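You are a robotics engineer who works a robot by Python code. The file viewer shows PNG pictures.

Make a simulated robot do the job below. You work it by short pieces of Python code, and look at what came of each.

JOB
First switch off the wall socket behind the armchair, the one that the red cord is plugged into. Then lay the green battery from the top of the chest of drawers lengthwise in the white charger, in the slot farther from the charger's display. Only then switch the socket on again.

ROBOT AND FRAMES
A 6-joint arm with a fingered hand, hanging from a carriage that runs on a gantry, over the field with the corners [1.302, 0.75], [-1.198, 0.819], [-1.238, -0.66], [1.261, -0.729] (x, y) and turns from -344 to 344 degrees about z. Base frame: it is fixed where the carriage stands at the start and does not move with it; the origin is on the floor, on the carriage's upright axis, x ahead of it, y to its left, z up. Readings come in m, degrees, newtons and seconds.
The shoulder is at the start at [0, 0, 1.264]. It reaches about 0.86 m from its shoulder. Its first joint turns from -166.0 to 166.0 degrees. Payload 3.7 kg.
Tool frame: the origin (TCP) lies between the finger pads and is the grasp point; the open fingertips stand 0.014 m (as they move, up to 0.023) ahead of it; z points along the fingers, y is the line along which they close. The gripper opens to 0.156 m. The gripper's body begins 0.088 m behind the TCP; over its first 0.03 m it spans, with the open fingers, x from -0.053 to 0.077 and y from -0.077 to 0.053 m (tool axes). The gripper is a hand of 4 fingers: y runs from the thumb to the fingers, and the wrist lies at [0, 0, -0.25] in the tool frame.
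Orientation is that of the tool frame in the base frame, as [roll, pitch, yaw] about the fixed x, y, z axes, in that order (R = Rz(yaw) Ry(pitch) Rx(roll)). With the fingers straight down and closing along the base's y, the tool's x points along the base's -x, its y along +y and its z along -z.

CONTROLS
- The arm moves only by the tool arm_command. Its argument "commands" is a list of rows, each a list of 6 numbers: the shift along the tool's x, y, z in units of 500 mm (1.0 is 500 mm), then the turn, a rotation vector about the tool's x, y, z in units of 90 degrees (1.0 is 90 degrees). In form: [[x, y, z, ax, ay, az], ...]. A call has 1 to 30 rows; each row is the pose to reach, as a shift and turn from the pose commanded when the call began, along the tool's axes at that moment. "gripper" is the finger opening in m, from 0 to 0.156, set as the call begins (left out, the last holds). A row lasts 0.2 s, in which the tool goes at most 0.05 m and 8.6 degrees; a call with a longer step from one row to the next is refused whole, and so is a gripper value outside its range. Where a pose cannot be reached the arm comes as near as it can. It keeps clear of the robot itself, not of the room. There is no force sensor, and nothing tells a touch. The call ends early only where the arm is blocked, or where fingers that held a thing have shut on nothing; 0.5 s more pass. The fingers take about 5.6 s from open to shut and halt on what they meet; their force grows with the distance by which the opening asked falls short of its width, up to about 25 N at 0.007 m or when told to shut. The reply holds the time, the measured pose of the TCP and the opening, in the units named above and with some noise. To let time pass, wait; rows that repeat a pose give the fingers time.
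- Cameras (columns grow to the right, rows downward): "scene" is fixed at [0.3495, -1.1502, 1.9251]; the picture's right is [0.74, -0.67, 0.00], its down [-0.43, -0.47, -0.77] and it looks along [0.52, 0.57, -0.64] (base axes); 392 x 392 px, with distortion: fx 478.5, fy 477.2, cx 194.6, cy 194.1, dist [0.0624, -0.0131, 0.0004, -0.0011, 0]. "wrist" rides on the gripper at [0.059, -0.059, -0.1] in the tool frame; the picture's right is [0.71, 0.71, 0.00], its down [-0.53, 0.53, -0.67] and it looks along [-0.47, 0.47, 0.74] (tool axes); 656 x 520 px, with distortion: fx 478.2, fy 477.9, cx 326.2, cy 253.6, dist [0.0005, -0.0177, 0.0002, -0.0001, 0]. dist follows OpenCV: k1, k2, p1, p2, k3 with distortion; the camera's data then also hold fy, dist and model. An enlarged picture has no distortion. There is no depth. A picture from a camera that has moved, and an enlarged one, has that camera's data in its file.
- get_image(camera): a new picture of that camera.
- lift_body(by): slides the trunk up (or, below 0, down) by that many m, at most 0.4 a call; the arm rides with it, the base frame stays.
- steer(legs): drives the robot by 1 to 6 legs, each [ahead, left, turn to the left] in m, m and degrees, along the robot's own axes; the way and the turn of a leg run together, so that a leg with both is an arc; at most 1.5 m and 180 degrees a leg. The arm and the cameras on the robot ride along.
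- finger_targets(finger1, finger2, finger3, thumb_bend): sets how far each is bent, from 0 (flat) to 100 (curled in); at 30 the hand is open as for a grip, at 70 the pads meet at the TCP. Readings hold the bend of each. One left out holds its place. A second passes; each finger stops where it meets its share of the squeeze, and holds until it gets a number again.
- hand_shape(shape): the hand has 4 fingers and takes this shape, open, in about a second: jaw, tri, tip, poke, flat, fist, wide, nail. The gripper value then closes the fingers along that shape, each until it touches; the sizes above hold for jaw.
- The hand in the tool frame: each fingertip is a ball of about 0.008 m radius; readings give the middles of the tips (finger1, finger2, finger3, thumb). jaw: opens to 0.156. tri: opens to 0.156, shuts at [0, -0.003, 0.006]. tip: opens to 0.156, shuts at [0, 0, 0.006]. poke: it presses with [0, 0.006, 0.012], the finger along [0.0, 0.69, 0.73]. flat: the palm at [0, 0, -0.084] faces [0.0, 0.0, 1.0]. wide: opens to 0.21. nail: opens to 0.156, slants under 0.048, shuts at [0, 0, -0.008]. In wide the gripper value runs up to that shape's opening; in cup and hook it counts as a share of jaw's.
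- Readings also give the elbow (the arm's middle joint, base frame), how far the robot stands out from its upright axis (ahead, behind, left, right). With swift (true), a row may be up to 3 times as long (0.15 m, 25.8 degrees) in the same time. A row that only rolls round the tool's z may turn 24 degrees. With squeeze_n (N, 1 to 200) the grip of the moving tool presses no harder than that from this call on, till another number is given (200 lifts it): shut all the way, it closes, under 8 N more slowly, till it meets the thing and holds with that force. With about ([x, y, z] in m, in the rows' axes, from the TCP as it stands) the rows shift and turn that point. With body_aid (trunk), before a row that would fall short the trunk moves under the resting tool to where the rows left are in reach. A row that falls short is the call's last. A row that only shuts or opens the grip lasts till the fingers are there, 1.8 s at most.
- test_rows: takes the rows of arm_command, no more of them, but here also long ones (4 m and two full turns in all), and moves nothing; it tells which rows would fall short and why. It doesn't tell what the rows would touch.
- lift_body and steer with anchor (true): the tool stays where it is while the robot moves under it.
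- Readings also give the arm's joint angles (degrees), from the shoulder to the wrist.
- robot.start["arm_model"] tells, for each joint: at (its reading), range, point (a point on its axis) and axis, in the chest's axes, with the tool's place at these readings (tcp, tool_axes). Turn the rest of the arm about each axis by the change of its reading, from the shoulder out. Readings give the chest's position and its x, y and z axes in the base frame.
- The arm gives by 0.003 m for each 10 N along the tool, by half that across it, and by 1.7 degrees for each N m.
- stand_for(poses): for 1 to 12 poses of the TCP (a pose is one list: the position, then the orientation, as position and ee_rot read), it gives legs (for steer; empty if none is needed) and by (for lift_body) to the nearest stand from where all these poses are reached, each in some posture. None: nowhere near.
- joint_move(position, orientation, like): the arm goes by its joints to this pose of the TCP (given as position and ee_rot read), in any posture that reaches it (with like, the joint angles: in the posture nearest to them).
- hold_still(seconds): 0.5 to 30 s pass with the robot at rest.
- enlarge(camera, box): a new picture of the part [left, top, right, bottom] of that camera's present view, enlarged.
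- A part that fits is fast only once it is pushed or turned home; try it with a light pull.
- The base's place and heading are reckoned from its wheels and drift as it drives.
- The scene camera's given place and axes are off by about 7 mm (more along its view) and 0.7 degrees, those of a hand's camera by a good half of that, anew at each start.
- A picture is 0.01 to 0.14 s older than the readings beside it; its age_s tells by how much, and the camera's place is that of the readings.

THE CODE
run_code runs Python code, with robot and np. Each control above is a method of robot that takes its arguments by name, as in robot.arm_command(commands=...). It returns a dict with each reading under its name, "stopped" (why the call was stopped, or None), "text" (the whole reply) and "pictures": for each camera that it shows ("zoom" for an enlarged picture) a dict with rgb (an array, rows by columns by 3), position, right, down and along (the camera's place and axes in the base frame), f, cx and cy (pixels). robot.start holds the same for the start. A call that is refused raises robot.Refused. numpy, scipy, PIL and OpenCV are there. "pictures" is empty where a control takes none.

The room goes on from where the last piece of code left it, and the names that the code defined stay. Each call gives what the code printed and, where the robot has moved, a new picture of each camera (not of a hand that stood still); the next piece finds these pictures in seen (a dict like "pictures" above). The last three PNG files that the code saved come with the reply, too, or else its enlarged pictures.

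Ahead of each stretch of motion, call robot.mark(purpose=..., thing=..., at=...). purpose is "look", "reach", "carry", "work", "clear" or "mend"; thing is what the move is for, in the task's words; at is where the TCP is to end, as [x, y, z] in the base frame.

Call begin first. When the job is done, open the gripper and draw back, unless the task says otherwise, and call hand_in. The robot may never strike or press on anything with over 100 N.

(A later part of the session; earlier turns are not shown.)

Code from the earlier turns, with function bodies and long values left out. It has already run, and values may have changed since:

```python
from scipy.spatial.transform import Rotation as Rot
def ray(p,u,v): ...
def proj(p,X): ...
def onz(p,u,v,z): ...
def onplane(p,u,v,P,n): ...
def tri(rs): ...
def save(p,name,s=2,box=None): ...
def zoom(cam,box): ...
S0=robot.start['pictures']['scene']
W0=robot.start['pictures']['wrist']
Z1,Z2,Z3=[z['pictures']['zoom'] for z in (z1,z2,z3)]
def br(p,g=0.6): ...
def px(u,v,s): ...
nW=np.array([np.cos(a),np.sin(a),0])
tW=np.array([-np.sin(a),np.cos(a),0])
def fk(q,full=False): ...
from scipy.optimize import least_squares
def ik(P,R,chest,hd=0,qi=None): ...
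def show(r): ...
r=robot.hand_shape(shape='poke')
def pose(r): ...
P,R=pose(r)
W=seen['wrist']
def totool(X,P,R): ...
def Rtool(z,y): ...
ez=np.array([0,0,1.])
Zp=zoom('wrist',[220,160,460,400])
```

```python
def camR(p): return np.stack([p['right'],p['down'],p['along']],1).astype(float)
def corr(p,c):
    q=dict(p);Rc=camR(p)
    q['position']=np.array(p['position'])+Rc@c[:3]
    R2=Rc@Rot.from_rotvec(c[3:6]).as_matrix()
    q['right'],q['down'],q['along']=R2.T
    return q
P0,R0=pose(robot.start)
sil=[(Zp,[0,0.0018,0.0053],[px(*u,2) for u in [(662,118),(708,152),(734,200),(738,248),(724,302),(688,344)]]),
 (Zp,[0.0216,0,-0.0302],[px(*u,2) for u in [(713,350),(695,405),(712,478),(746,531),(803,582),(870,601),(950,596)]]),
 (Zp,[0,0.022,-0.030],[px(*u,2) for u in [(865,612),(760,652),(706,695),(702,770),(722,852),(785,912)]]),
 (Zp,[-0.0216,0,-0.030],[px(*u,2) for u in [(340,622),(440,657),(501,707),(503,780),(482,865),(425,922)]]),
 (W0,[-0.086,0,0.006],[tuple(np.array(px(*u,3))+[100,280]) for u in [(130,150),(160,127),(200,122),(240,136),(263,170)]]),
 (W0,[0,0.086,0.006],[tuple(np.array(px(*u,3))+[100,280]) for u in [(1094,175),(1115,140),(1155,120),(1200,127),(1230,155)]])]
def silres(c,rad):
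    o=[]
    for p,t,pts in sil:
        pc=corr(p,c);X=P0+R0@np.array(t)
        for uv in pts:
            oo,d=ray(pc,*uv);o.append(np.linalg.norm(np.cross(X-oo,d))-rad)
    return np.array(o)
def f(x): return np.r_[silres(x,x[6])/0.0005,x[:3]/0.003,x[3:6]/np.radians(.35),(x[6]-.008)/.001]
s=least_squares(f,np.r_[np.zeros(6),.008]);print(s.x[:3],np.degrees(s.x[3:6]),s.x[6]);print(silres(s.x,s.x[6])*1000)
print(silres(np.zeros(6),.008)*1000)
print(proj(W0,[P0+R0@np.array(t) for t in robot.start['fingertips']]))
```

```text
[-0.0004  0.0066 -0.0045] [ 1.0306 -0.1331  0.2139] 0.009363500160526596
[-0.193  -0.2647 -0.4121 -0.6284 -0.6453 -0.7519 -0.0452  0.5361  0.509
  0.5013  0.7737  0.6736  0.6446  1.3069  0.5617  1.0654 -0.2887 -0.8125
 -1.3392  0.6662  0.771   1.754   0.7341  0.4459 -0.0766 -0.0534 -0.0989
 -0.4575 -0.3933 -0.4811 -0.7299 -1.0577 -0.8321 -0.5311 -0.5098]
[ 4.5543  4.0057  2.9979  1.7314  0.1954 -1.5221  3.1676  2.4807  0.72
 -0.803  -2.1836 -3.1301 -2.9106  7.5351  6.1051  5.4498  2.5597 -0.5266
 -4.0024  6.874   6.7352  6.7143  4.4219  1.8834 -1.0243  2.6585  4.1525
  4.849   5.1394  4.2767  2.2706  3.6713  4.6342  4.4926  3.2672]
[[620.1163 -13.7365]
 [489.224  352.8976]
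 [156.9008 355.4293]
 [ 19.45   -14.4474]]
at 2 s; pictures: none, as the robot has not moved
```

```python
from scipy.spatial.transform import Slerp
from scipy.interpolate import CubicSpline
cal0=s.x.copy()
ST={'r':r}
def torows(P,R,poses):
    return [list(np.r_[R.T@(p-P)/0.5,Rot.from_matrix(R.T@rr).as_rotvec()/(np.pi/2)]) for p,rr in poses]
def path(P,R,P1,R1,via=None,vs=0.04,va=7.0,nmin=2,rot=(0,1)):
    # Bezier through control points, eased at both ends
    C=[np.array(P,float)]+[np.array(v,float) for v in (via or [])]+[np.array(P1,float)]
    def bez(t):
        c=C
        while len(c)>1: c=[(1-t)*a+t*b for a,b in zip(c[:-1],c[1:])]
        return c[0]
    sl=Slerp([0,1],Rot.from_matrix([R,R1]))
    ts=np.linspace(0,1,401);ps=np.array([bez(t) for t in ts]);rt=np.clip((ts-rot[0])/(rot[1]-rot[0]),0,1)
    ang=np.degrees(Rot.from_matrix(R.T@R1).magnitude())
    cost=np.r_[0,np.cumsum(np.maximum(np.linalg.norm(np.diff(ps,axis=0),axis=1)/vs,np.diff(rt)*ang/va)+1e-9)]
    n=max(nmin,int(np.ceil(cost[-1]+1.5)))
    w=np.array([min(1,(i+.8)/2.2,(n-i-.2)/2.2) for i in range(n)]);u=np.cumsum(w)/w.sum()
    tt=np.interp(u*cost[-1],cost,ts)
    return [(bez(t),sl(np.clip((t-rot[0])/(rot[1]-rot[0]),0,1)).as_matrix()) for t in tt]
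def plan(P1,R1=None,**k):
    P,R=pose(ST['r'])
    if R1 is None:R1=R
    ps=path(P,R,P1,R1,**k);return ps,torows(P,R,ps)
def check(ps,every=2):
    q=np.array(ST['r']['joint angles']);ch=np.array(ST['r']['chest position']);hd=ST['r']['robot x, y, heading'][2]
    for i,(p,rr) in enumerate(ps):
        q,e,pts=ik(p,rr,ch,hd,q)
        if i%every==0 or i==len(ps)-1: print(i,p.round(3),q.round(0),round(e,4),'el',pts[3].round(2),'wr',pts[5].round(2))
def run(rows,**k):
    r=robot.arm_command(commands=[[float(x) for x in row] for row in rows],**k);ST['r']=r;show(r);return r
th=20
Rp=Rtool(np.cos(np.radians(th))*nW-np.sin(np.radians(th))*ez,ez)
ps,rows=plan([0.33,-0.02,0.76],Rp)
check(ps);print(robot.test_rows(commands=rows)['text'])
```

```text
0 [0.41  0.089 0.6  ] [-11.  24.   0.  47.  -3. -69. -75.] 0.0 el [0.17 0.03 0.97] wr [0.4  0.08 0.85]
2 [0.401 0.076 0.618] [ -4.  14.   0.  66. -18. -71. -58.] 0.0 el [0.12 0.01 0.94] wr [0.37 0.05 0.86]
4 [0.391 0.063 0.638] [  4.   5.   0.  80. -31. -66. -43.] 0.0 el [ 0.07 -0.    0.93] wr [0.32 0.02 0.87]
6 [0.381 0.049 0.658] [ 11.  -2.   0.  90. -38. -59. -34.] 0.0 el [ 0.02 -0.    0.92] wr [ 0.28 -0.01  0.88]
8 [0.371 0.036 0.678] [ 18.  -9.   0.  96. -40. -50. -28.] 0.0 el [-0.02  0.01  0.92] wr [ 0.23 -0.03  0.88]
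10 [0.361 0.022 0.698] [ 24. -16.   0. 101. -40. -40. -24.] 0.0 el [-0.05  0.02  0.93] wr [ 0.19 -0.03  0.87]
12 [0.351 0.008 0.718] [ 30. -22.   0. 103. -39. -29. -21.] 0.0 el [-0.08  0.05  0.94] wr [ 0.15 -0.04  0.86]
14 [ 0.341 -0.005  0.738] [ 34. -27.   0. 104. -36. -17. -16.] 0.0 el [-0.1   0.07  0.95] wr [ 0.12 -0.03  0.85]
16 [ 0.332 -0.018  0.756] [ 28. -31.   0. 104. -26.  -6.  -9.] 0.0 el [-0.13  0.07  0.95] wr [ 0.1  -0.02  0.85]
17 [ 0.33 -0.02  0.76] [ 24. -31.   0. 104. -21.  -4.  -7.] 0.0 el [-0.13  0.06  0.96] wr [ 0.09 -0.01  0.85]
every row is in reach
fingertips at the last pose, as now bent (base frame): [[0.3, 0.002, 0.771], [0.309, -0.019, 0.791], [0.3, -0.04, 0.771], [0.334, -0.02, 0.76]]
at 2 s; pictures: scene, wrist
```

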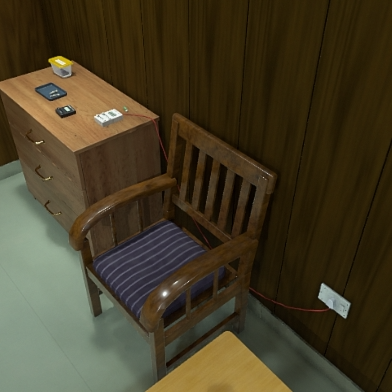

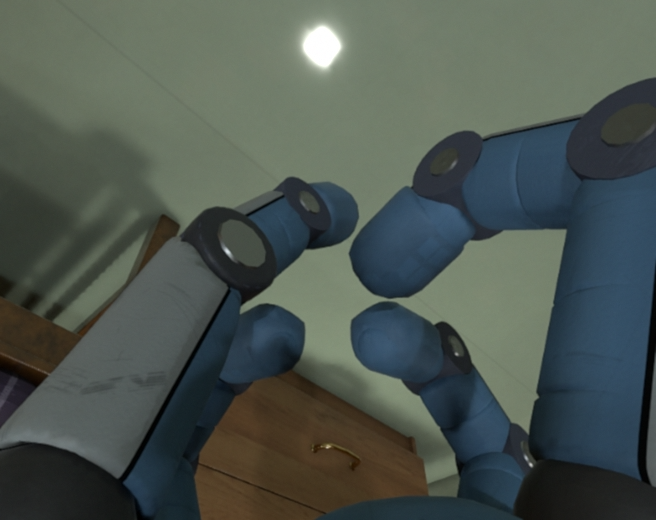

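```python
ps,rows=plan([0.34,-0.003,0.76],Rp,via=[[0.39,0.09,0.67]])
check(ps,4)
robot.mark(purpose='reach',thing='wall socket switch',at=[1.49,-0.689,0.456])
r=run(rows)
```

```text
0 [0.411 0.091 0.6  ] [-12.  25.   0.  46.  -3. -69. -74.] 0.0 el [0.17 0.03 0.97] wr [0.41 0.09 0.85]
4 [0.399 0.084 0.635] [ -1.   7.   0.  77. -26. -65. -43.] 0.0 el [0.08 0.   0.93] wr [0.33 0.04 0.87]
8 [0.383 0.067 0.674] [  7.  -8.   0.  95. -29. -49. -28.] 0.0 el [-0.01  0.    0.92] wr [0.24 0.01 0.87]
12 [0.364 0.039 0.715] [ 11. -21.   0. 102. -21. -27. -18.] 0.0 el [-0.09  0.02  0.93] wr [ 0.16 -0.    0.86]
16 [0.342 0.001 0.756] [ -4. -30.   0. 104.   4.  -6.  -0.] 0.0 el [-0.14 -0.01  0.95] wr [0.11 0.   0.85]
17 [ 0.34  -0.003  0.76 ] [ -9. -30.   0. 104.  10.  -4.   3.] 0.0 el [-0.14 -0.02  0.95] wr [0.1  0.   0.85]
{'stopped': None, 'clock': 5.7, 'position': [0.3387, -0.0031, 0.7601], 'ee_rot': [110.1, 0.3, 88.2], 'grip_width': 0.0002, 'shape': 'poke', 'bend': [77.0, 76.0, 77.0, 90.0], 'fingertips': [[0.0228, -0.0003, -0.0321], [0.0007, 0.0229, -0.0332], [-0.0229, 0.0006, -0.0321], [-0.0003, 0.0009, 0.0059]], 'joint angles': [-10.8, -30.2, 0.0, 104.0, 12.0, -4.2, 3.4], 'elbow': [-0.1377, -0.0253, 0.9542], "joints allow a turn about the tool's z of": [170.0, -170.0], 'trunk travel left (down, up)': [-0.331, 0.348], 'robot x, y, heading': [0.0014, 0.0004, -0.1], 'stands out': [0.356, 0.203, 0.094, 0.094], 'chest position': [0.0006, -0.0003, 1.2639]}
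at 6 s; pictures: scene, wrist
```

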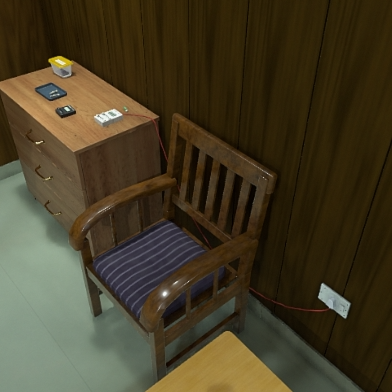

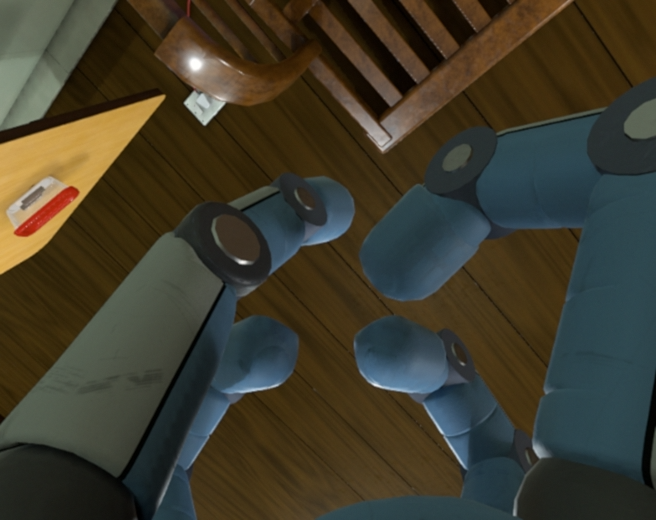

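```python
W1=seen['wrist'];r1=r
Zs1=zoom('wrist',[150,60,260,150])
save(br(Zs1),'a.png',2)
X,e=tri([ray(W1,166,95),ray(S0,*px(682,991,3))]);print('table corner',X,e)
print('box',onz(W1,50,177,X[2]),onz(W1,8,210,X[2]))
print('chair back',tri([ray(W1,384,152),ray(S0,*px(826,523,3))]))
print('plate tr',tri([ray(W1,205,125),ray(Z2,*px(897,640,3))]))
```

```text
table corner [ 1.1031 -0.4858  0.4771] [0.0007513586710070133, 0.0007513586710071026]
box [ 0.8748 -0.639   0.4771] [ 0.8111 -0.7     0.4771]
chair back (array([ 1.4756, -0.3323,  0.8897]), [0.002511737382658205, 0.0025117373826581426])
plate tr (array([ 1.5122, -0.7124,  0.492 ]), [0.0014294765424403156, 0.0014294765424400612])
at 6 s; pictures: a.png
```

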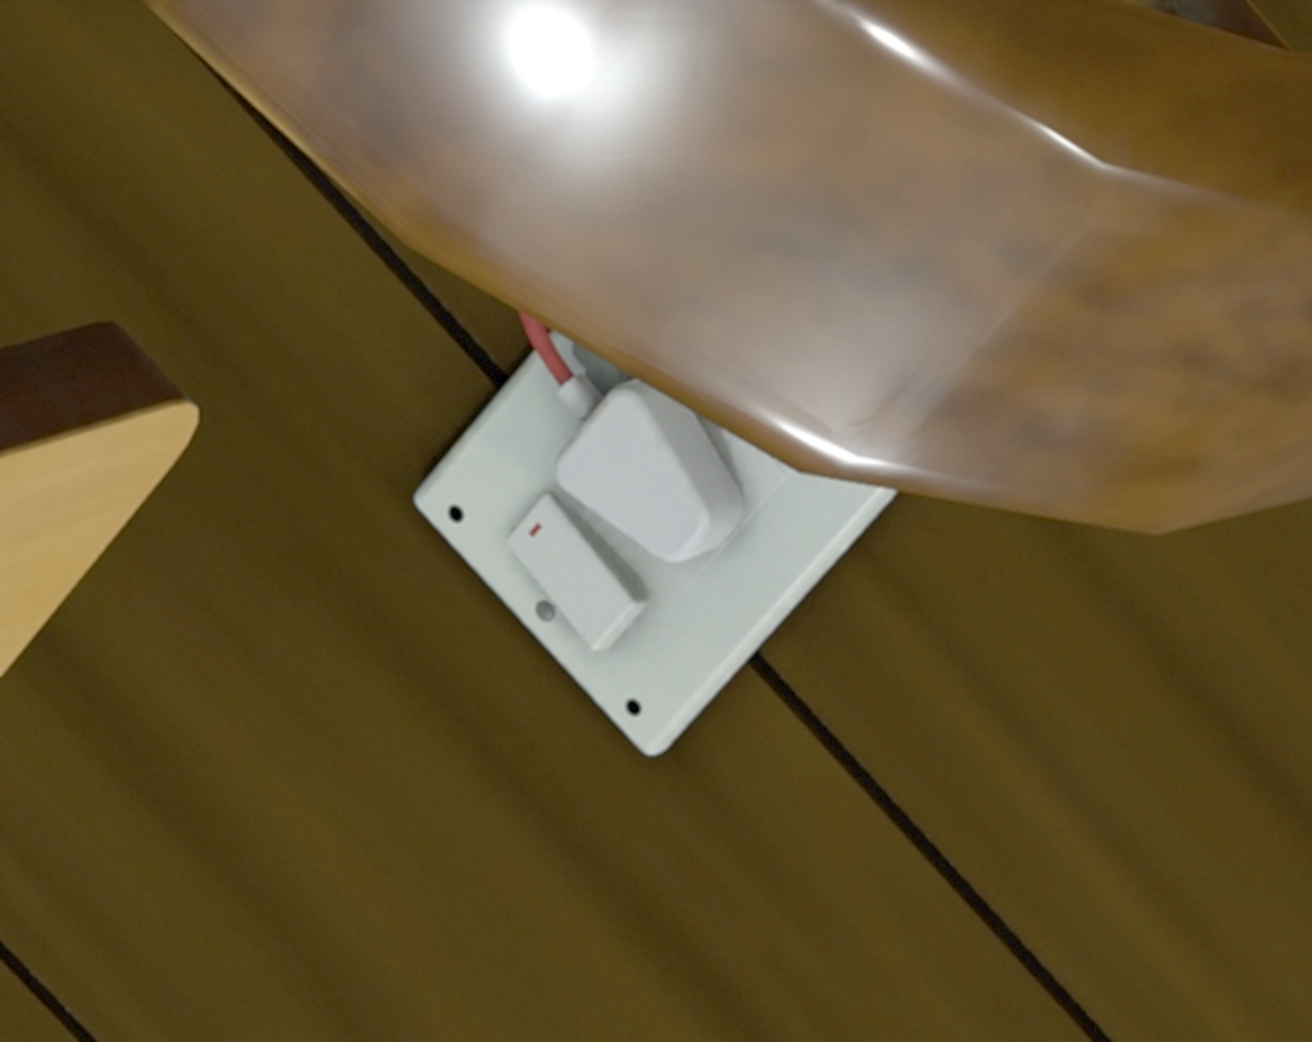

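```python
robot.mark(purpose='reach',thing='wall socket switch',at=[1.49,-0.689,0.456])
r=robot.steer(legs=[[1.06,-0.675,0]]);ST['r']=r;show(r)
```

```text
{'stopped': None, 'clock': 12.3, 'position': [1.3958, -0.7193, 0.7598], 'ee_rot': [110.1, 0.2, 86.4], 'grip_width': 0.0002, 'shape': 'poke', 'bend': [77.0, 76.0, 77.0, 90.0], 'fingertips': [[0.0228, -0.0003, -0.0321], [0.0007, 0.0229, -0.0332], [-0.0229, 0.0006, -0.0321], [-0.0003, 0.0009, 0.0059]], 'joint angles': [-11.0, -30.3, 0.0, 104.0, 12.2, -4.2, 3.3], 'elbow': [0.9174, -0.7294, 0.9539], 'trunk travel left (down, up)': [-0.331, 0.348], 'robot x, y, heading': [1.0569, -0.7044, -1.7], 'stands out': [0.356, 0.203, 0.094, 0.094], 'chest position': [1.0573, -0.7065, 1.264]}
at 12 s; pictures: scene, wrist
```

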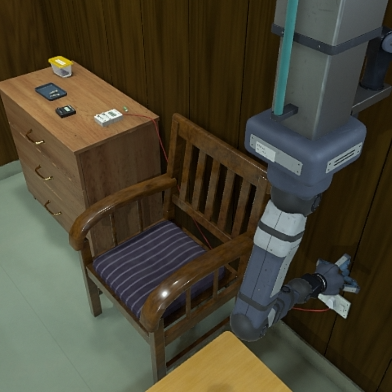

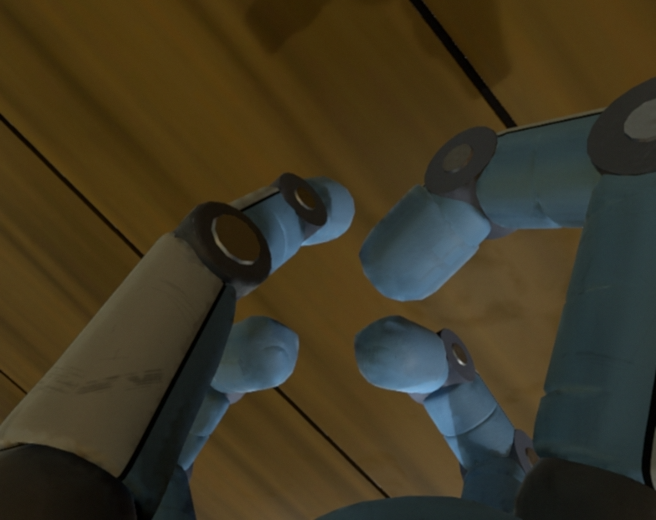

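```python
W2=seen['wrist'];r2=r;S2=seen['scene']
robot.mark(purpose='reach',thing='wall socket switch',at=[1.49,-0.689,0.456])
r=robot.lift_body(by=-0.24);ST['r']=r;show(r)
```

```text
{'stopped': None, 'clock': 15.6, 'position': [1.3964, -0.719, 0.5201], 'ee_rot': [110.1, 0.3, 86.4], 'grip_width': 0.0002, 'shape': 'poke', 'bend': [77.0, 76.0, 77.0, 90.0], 'fingertips': [[0.0228, -0.0003, -0.0321], [0.0007, 0.0229, -0.0332], [-0.0229, 0.0006, -0.0321], [-0.0003, 0.0009, 0.0059]], 'joint angles': [-11.1, -30.3, 0.0, 104.2, 12.2, -4.4, 3.3], 'elbow': [0.9195, -0.7283, 0.7149], 'trunk travel left (down, up)': [-0.091, 0.588], 'robot x, y, heading': [1.0571, -0.7045, -1.7], 'stands out': [0.356, 0.204, 0.094, 0.094], 'chest position': [1.058, -0.7061, 1.0247]}
at 16 s; pictures: scene, wrist
```

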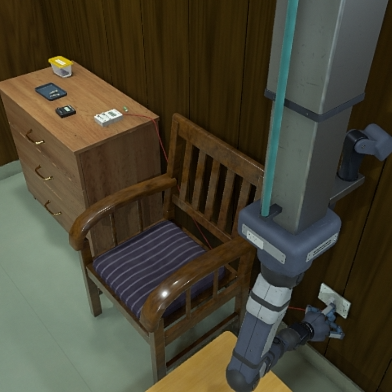

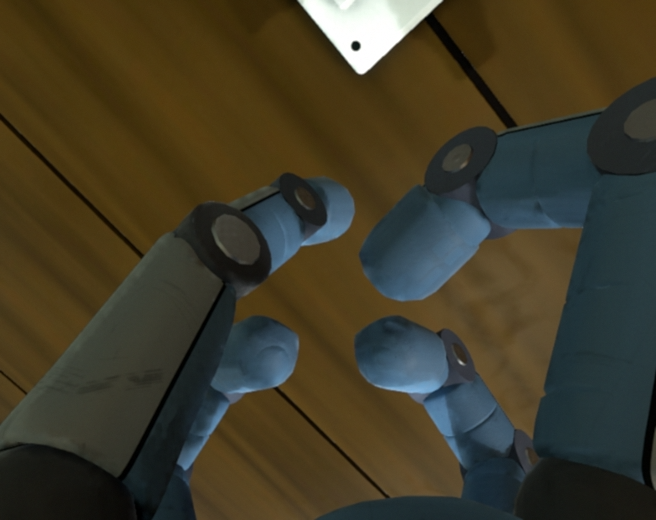

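```python
W3=seen['wrist'];r3=r
Zs3=zoom('wrist',[280,0,450,110])
Zc3=zoom('scene',[290,280,356,346])
H_tr,e=tri([ray(Zs1,*px(633,707,2)),ray(Z2,*px(842,657,3))]);print(H_tr,e)
H_br,e=tri([ray(Zs1,*px(455.5,513,2)),ray(Z2,*px(780,846,3))]);print(H_br,e)
print('red',tri([ray(Zs1,*px(535,530,2)),ray(Z2,*px(724,756,3))]))
print('rocker tr',tri([ray(Zs1,*px(597,648,2)),ray(Z2,*px(778,702,3))]))
print(proj(W3,H_tr),proj(corr(W3,cal0),H_tr))
print(onplane(W3,356,45.5,H_tr,nW),onplane(corr(W3,cal0),356,45.5,H_tr,nW))
save(Zs3,'a.png',2);save(br(Zc3),'b.png',3)
ps,rows=plan([1.455,-0.689,0.460],Rp);check(ps,1)
```

```text
[ 1.5077 -0.7048  0.4815] [0.00048172245203654, 0.0004817224520367337]
[ 1.5072 -0.7047  0.418 ] [0.0006502547222624842, 0.0006502547222626344]
red (array([ 1.5039, -0.6888,  0.4361]), [0.0006462218002290657, 0.0006462218002290321])
rocker tr (array([ 1.5007, -0.6974,  0.4664]), [0.0011288873422788544, 0.001128887342278777])
[[365.3022  42.7837]] [[365.4001  42.5853]]
[ 1.5075 -0.7086  0.4796] [ 1.5075 -0.7088  0.4795]
0 [ 1.405 -0.714  0.511] [-14. -28.   0. 101.  15.  -3.   4.] 0.0 el [ 0.93 -0.73  0.71] wr [ 1.17 -0.7   0.6 ]
1 [ 1.426 -0.704  0.49 ] [-16. -23.   0.  93.  16.  -1.   6.] 0.0 el [ 0.96 -0.73  0.7 ] wr [ 1.19 -0.69  0.58]
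2 [ 1.446 -0.694  0.469] [-17. -18.   0.  85.  16.   2.   7.] 0.0 el [ 0.99 -0.73  0.69] wr [ 1.21 -0.69  0.55]
3 [ 1.455 -0.689  0.46 ] [-17. -16.   0.  81.  16.   4.   7.] 0.0 el [ 1.   -0.72  0.69] wr [ 1.22 -0.68  0.55]
at 16 s; pictures: a.png, b.png
```

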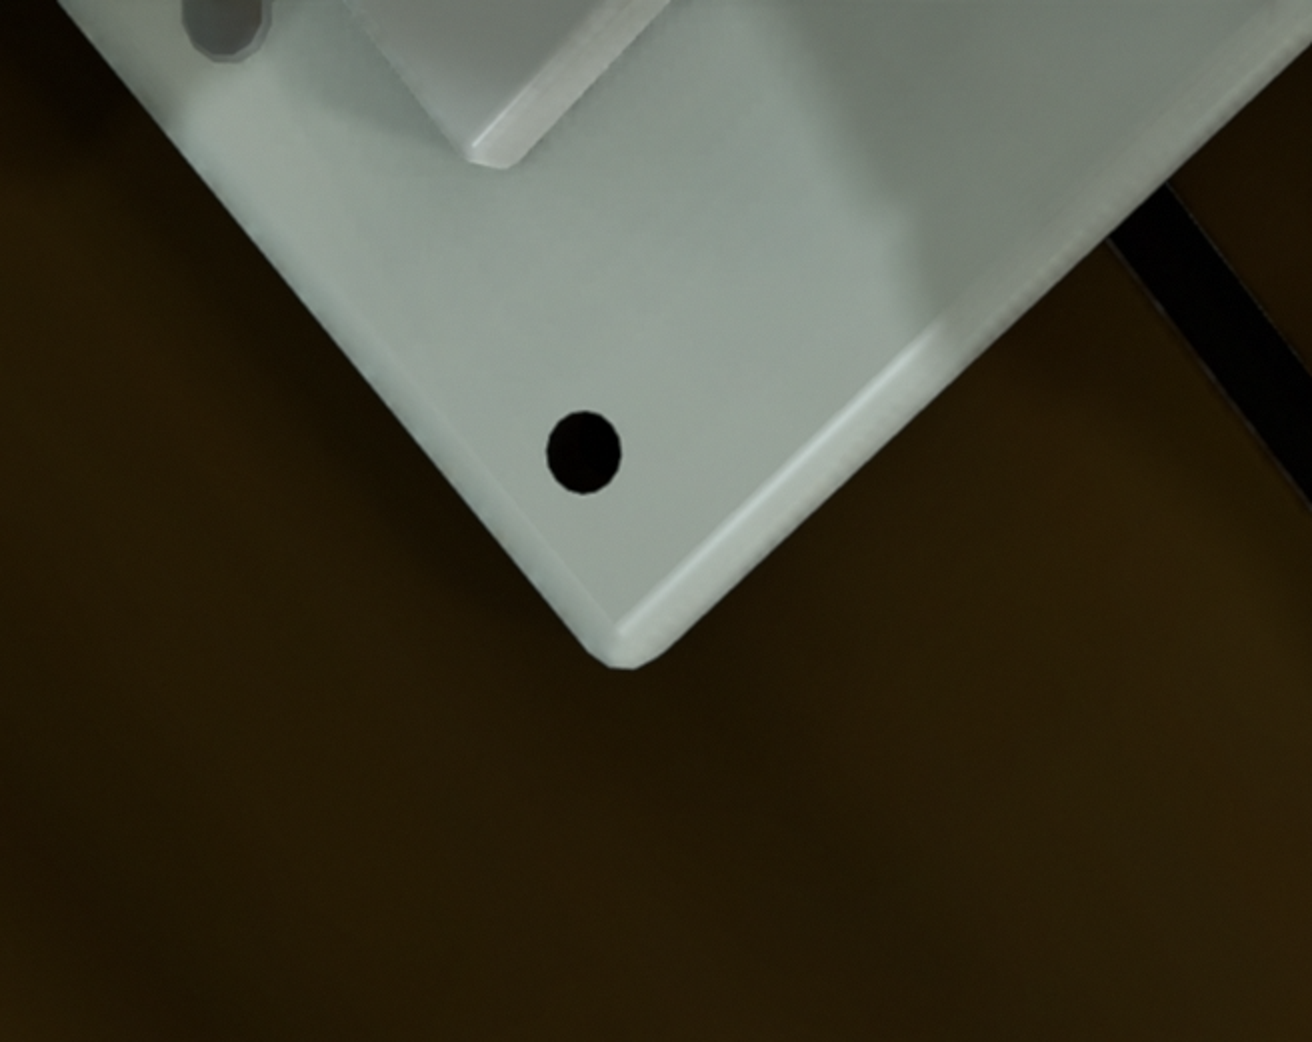

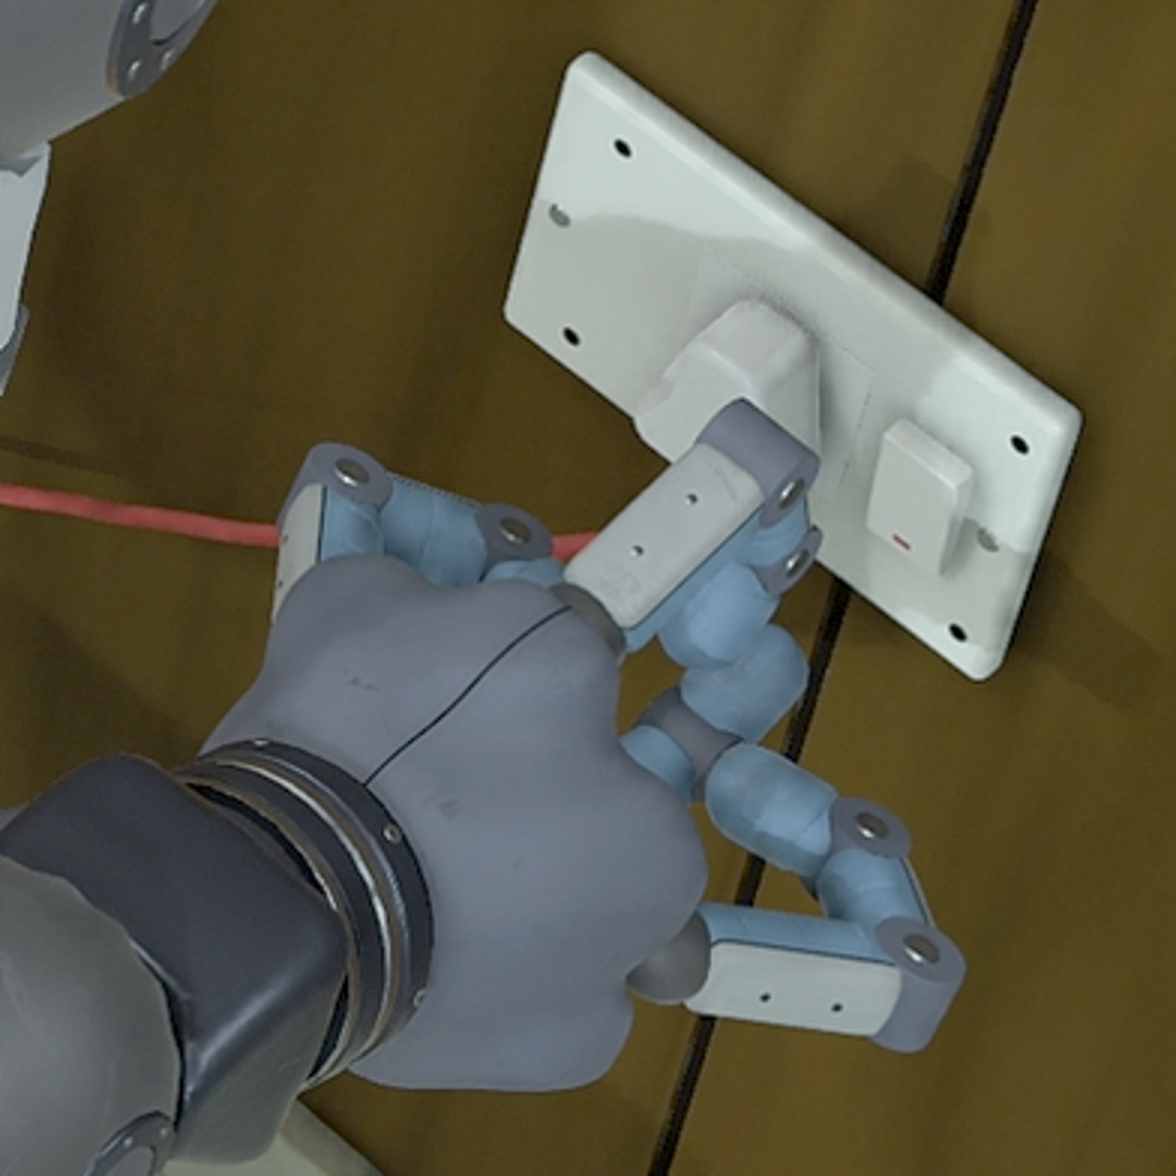

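```python
robot.mark(purpose='reach',thing='wall socket switch',at=[1.457,-0.691,0.459])
ps,rows=plan([1.457,-0.691,0.459],Rp,via=[[1.42,-0.698,0.475]],vs=0.03)
r=run(rows);r4=r
Zs4=zoom('wrist',[250,60,500,310])
Zc4=zoom('scene',[295,275,361,341])
save(br(Zs4),'a.png',2);save(br(Zc4),'b.png',3)
```

```text
{'stopped': None, 'clock': 17.1, 'position': [1.4581, -0.6914, 0.4585], 'ee_rot': [110.0, 0.0, 88.3], 'grip_width': 0.0002, 'shape': 'poke', 'bend': [77.0, 76.0, 77.0, 90.0], 'fingertips': [[0.0228, -0.0003, -0.0321], [0.0007, 0.0229, -0.0332], [-0.0229, 0.0006, -0.0321], [-0.0003, 0.0009, 0.0059]], 'joint angles': [-15.1, -15.7, 0.0, 80.4, 14.1, 4.5, 6.4], 'elbow': [1.0009, -0.7203, 0.6887], "joints allow a turn about the tool's z of": [160.0, -170.0], 'trunk travel left (down, up)': [-0.091, 0.588], 'robot x, y, heading': [1.0571, -0.7045, -1.7], 'stands out': [0.416, 0.127, 0.11, 0.094], 'chest position': [1.0579, -0.706, 1.0252]}
at 17 s; pictures: scene, wrist, a.png, b.png
```

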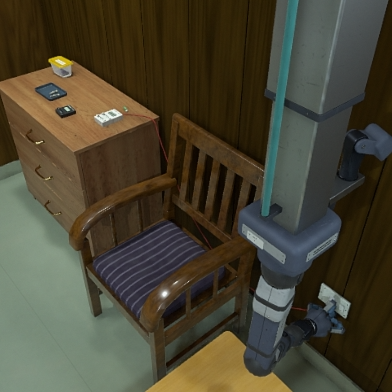

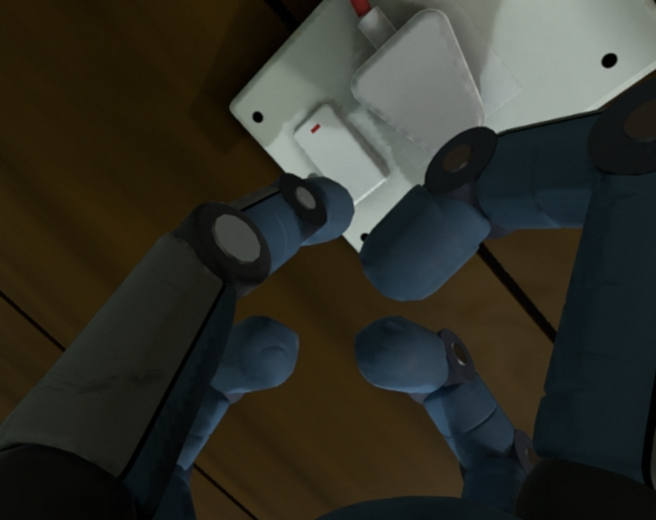

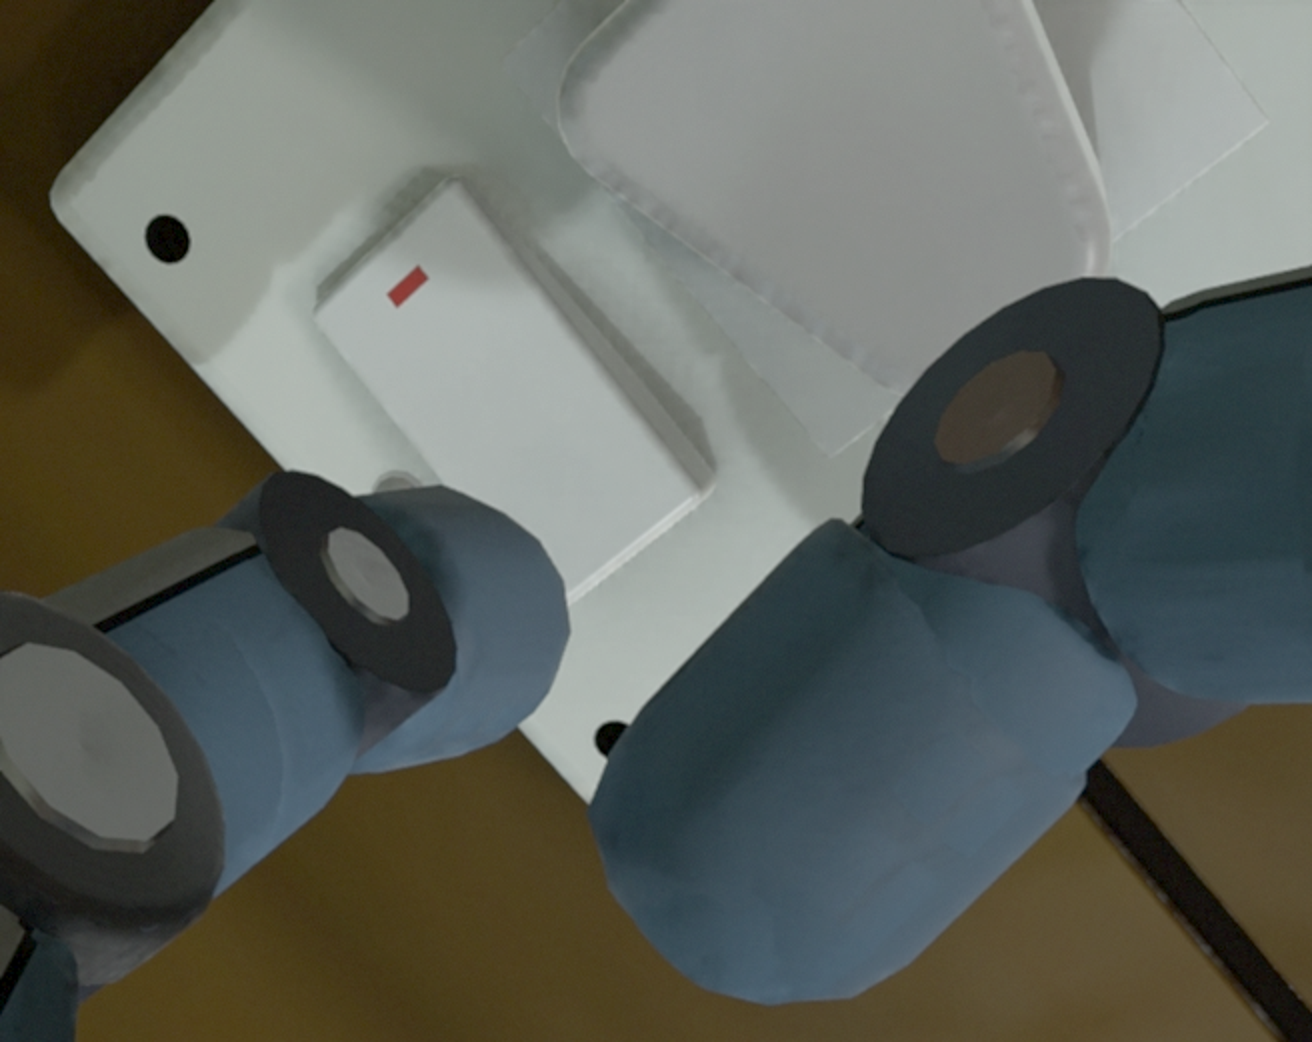

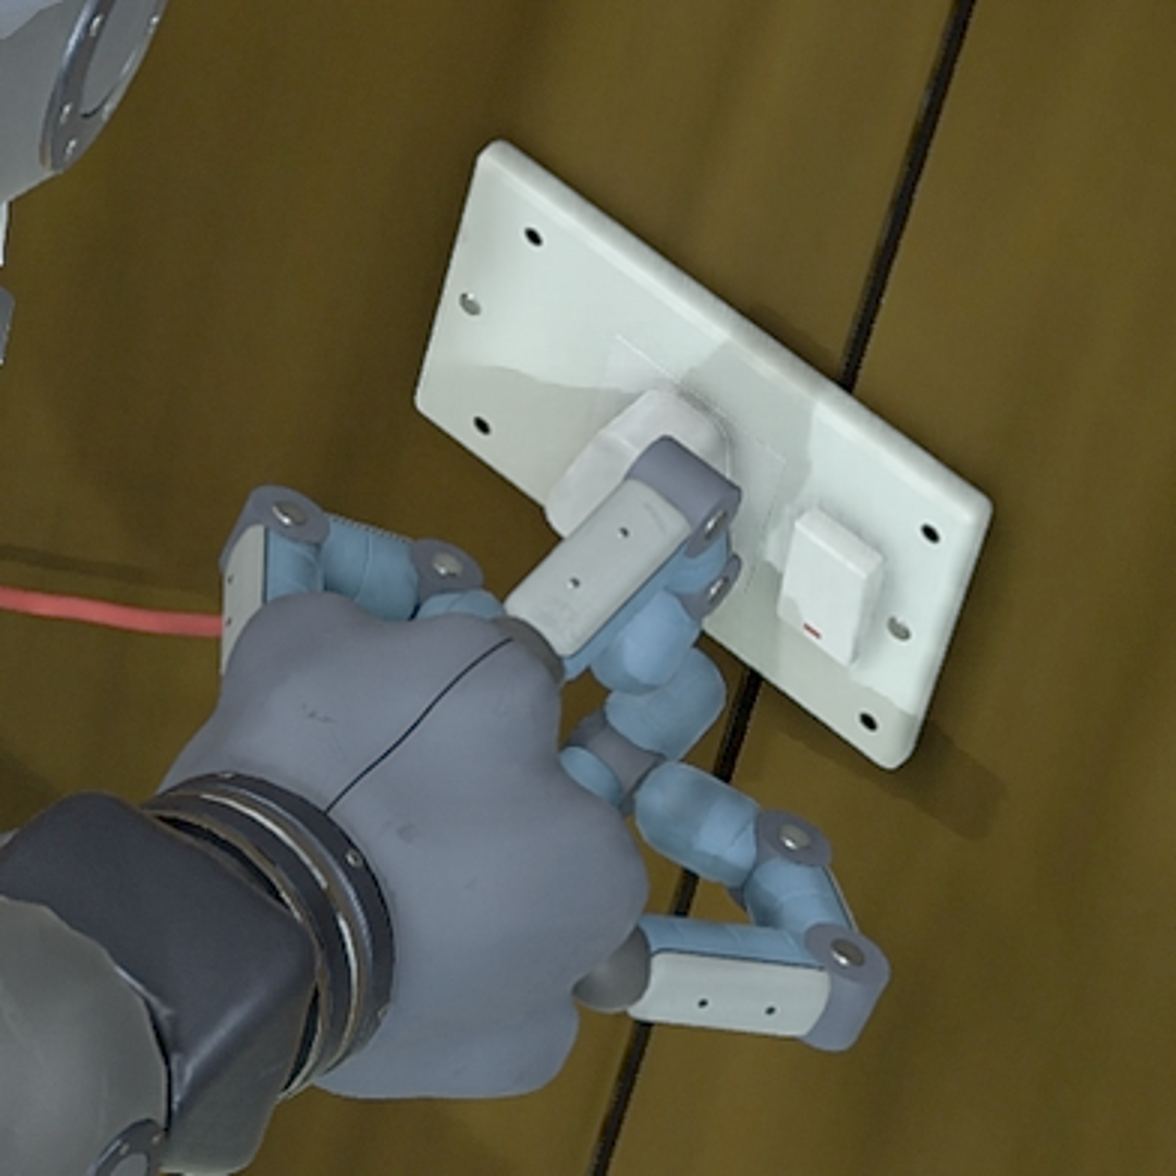

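```python
W4=seen['wrist']
P,R=pose(r4);tip=P+R@np.array([0,0.001,0.0057]);print('tip',tip)
for nm,c in (('nominal',np.zeros(6)),('cal0',cal0)):
    X,e=tri([ray(corr(Zs3,c),*px(583.5,452,2)),ray(corr(Zs4,c),*px(615,741,2))]);print(nm,'hole tr',X,e)
    Xb=onplane(corr(Zs4,c),*px(167.5,238.5,2),X,nW);Xl=onplane(corr(W4,c),609.3,60.3,X,nW);print('  br',Xb,'tl',Xl,np.linalg.norm(Xb-X),np.linalg.norm(Xl-X))
    print('  red',onplane(corr(Zs4,c),*px(408,286,2),X-0.004*nW,nW),'rock tl',onplane(corr(Zs4,c),*px(700,492,2),X-0.008*nW,nW),'bl',onplane(corr(Zs4,c),*px(455,181,2),X-0.0035*nW,nW),'br',onplane(corr(Zs4,c),*px(316,317,2),X-0.0035*nW,nW))
print('scene holes',[onplane(Z2,*px(*uv,3),H_tr,nW) for uv in [(842,657),(780,846),(445,361),(394,550)]])
print('scene tip pred',(proj(Zc4,tip)+.5)*3-.5)
P3,R3=pose(r3);print('scene tip pred 3',(proj(Zc3,P3+R3@np.array([0,0.001,0.0057]))+.5)*3-.5)
for t in r4['fingertips']: print((proj(Zc4,P+R@np.array(t))+.5)*3-.5)
print('tip on z',onz(Zc4,*px(676,695,3),tip[2]+0.002))
```

```text
tip [ 1.4638 -0.6916  0.4575]
nominal hole tr [ 1.5139 -0.7106  0.479 ] [0.0001280414911217021, 0.00012804149112165952]
  br [ 1.5139 -0.7107  0.4167] tl [ 1.5167 -0.6114  0.4789] 0.06226295349515107 0.09922711113714022
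  red [ 1.5104 -0.6948  0.4344] rock tl [ 1.5066 -0.6856  0.4636] bl [ 1.5111 -0.6858  0.4307] br [ 1.5106 -0.7034  0.4309]
cal0 hole tr [ 1.5056 -0.709   0.4794] [0.0004557700000446732, 0.0004557700000447082]
  br [ 1.5056 -0.7091  0.4179] tl [ 1.5083 -0.6115  0.4803] 0.061529764583162894 0.09749986487593798
  red [ 1.502  -0.6937  0.4355] rock tl [ 1.4982 -0.6847  0.4645] bl [ 1.5027 -0.6847  0.4319] br [ 1.5023 -0.702   0.432 ]
scene holes [array([ 1.5076, -0.705 ,  0.481 ]), array([ 1.5077, -0.7048,  0.4166]), array([ 1.5105, -0.6032,  0.4814]), array([ 1.5105, -0.6031,  0.4172])]
scene tip pred [[729.924  679.2149]]
scene tip pred 3 [[811.1254 659.2653]]
[[541.8299 668.1726]]
[[670.0665 651.4265]]
[[725.846  807.0813]]
[[731.4239 680.2121]]
tip on z [ 1.4508 -0.687   0.4595]
at 17 s; pictures: none, as the robot has not moved
```

```python
def blob(p,uv,rad,thr=None):
    g=np.asarray(p['rgb']).astype(float).mean(2);u,v=int(round(uv[0])),int(round(uv[1]))
    w=g[v-rad:v+rad+1,u-rad:u+rad+1];bg=np.median(np.r_[w[0],w[-1],w[:,0],w[:,-1]]);m=np.clip(0.7*bg-w,0,0.4*bg)
    yy,xx=np.mgrid[v-rad:v+rad+1,u-rad:u+rad+1];return (m*xx).sum()/m.sum(),(m*yy).sum()/m.sum()
Hs=[onplane(Zc4,*blob(Zc4,px(*uv,3),7),H_tr,nW) for uv in [(930,533),(868,721),(533,236),(482,425)]]
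red=onplane(Zc4,*px(812,631,3),H_tr-0.004*nW,nW)
print(Hs,red)
obs=[(Zs4,px(615,741,2),Hs[0]),(Zs4,px(167.5,238.5,2),Hs[1]),(W4,blob(W4,(609,60),13),Hs[2]),(Zs4,px(408,286,2),red)]
def f(c): return np.r_[np.concatenate([(proj(corr(p,c),X)[0]-uv)/p['f']/0.002 for p,uv,X in obs]),c[3:]/np.radians(.7)]
s=least_squares(f,np.zeros(6));cP=s.x;print(cP[:3],np.degrees(cP[3:]),s.fun.round(2))
print('cam in scene frame',corr(Zs4,cP)['position'],'nominal',Zs4['position'])
rs=[ray(corr(Zs4,cP),*px(*u,2)) for u in [(442,486),(500,510),(541,542),(564,585),(569,628),(556,678),(525,718),(480,748)]]+[ray(Zc4,*px(*u,3)) for u in [(697,649),(716,664),(725,690),(721,711),(700,735),(680,757)]]
g=lambda x:[np.linalg.norm(np.cross(x[:3]-o,d))-x[3] for o,d in rs]
s=least_squares(g,np.r_[1.45,-0.687,0.46,0.009]);print('tip',s.x,(s.fun*1000).round(2))
print('gap centre->plate',(Hs[0]-s.x[:3])@nW,'rel red: t',(s.x[:3]-red)@tW,'z',s.x[2]-red[2])
print('tip in tool frame using nominal mount',R.T@(camR(Zs4)@camR(corr(Zs4,cP)).T@(s.x[:3]-corr(Zs4,cP)['position'])+Zs4['position']-P))
for nm,a_,b_ in [('rock tl',(700,492),(796,522)),('rock bl',(455,181),(779,608)),('rock br',(316,317),(846,664)),('red',(408,286),(812,631))]:
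    X,e=tri([ray(corr(Zs4,cP),*px(*a_,2)),ray(Zc4,*px(*b_,3))]);print(nm,X,e[0],'out',(Hs[0]-X)@nW)
```

```text
[array([ 1.5077, -0.7049,  0.4806]), array([ 1.5077, -0.7045,  0.4158]), array([ 1.5105, -0.6031,  0.4812]), array([ 1.5105, -0.6025,  0.4161])] [ 1.5041 -0.6888  0.4351]
[ 0.004   0.0026 -0.0133] [ 0.3885 -0.3763  0.3163] [ 0.82 -0.09 -0.71 -1.47 -0.21  0.19  0.19  1.28  0.55 -0.54  0.45]
cam in scene frame [ 1.3336 -0.6217  0.4386] nominal [ 1.345  -0.6298  0.4366]
tip [ 1.4552 -0.6851  0.4529  0.0101] [-0.52 -0.52 -0.03  0.2   0.2   0.01 -0.36 -0.59  0.79  0.77  0.04 -0.7
 -1.25  1.97]
gap centre->plate 0.05295334157294597 rel red: t 0.0023874022928020975 z 0.017867837743286485
tip in tool frame using nominal mount [-0.0015 -0.003   0.0101]
rock tl [ 1.5016 -0.6797  0.4652] 2.8011577917737733e-05 out 0.006734178977407029
rock bl [ 1.5069 -0.6797  0.431 ] 0.0002535709929602227 out 0.0014842900189262684
rock br [ 1.5052 -0.6975  0.4311] 0.00018192396673189493 out 0.0026183448647211834
red [ 1.5044 -0.6887  0.4347] 2.0518643381431233e-05 out 0.003686611554464683
at 17 s; pictures: none, as the robot has not moved
```

```python
def line(pts,R1=None):
    P,R=pose(ST['r'])
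    return torows(P,R,[(np.array(p),R if R1 is None else R1) for p in pts])
P,R=pose(r4)
base=P-0.0025*tW+0.002*ez
pts=[base+d*nW for d in (0.012,0.024,0.032,0.036,0.039,0.0415,0.043)]
robot.mark(purpose='work',thing='wall socket switch (off)',at=[float(x) for x in pts[-1]])
r=run(line(pts));r5=r
Zs5=zoom('wrist',[200,80,450,330])
Zc5=zoom('scene',[300,272,366,338])
Zd5=zoom('scene',[80,85,145,150])
save(br(Zs5),'a.png',2);save(br(Zc5),'b.png',3);save(Zd5,'c.png',2)
```

```text
{'stopped': None, 'clock': 19.0, 'position': [1.496, -0.694, 0.4593], 'ee_rot': [110.1, -0.1, 88.4], 'grip_width': 0.0002, 'shape': 'poke', 'bend': [77.0, 76.0, 77.0, 91.0], 'fingertips': [[0.0228, -0.0003, -0.0321], [0.0007, 0.0229, -0.0332], [-0.0229, 0.0006, -0.0321], [-0.0005, 0.0011, 0.0051]], 'joint angles': [-9.9, -9.9, 0.0, 76.5, 9.1, 2.9, 3.9], 'elbow': [1.0339, -0.7084, 0.6841], "joints allow a turn about the tool's z of": [160.0, -170.0], 'trunk travel left (down, up)': [-0.091, 0.588], 'robot x, y, heading': [1.0571, -0.7045, -1.7], 'stands out': [0.454, 0.094, 0.108, 0.094], 'chest position': [1.0567, -0.7059, 1.0242]}
at 19 s; pictures: scene, wrist, a.png, b.png, c.png
```

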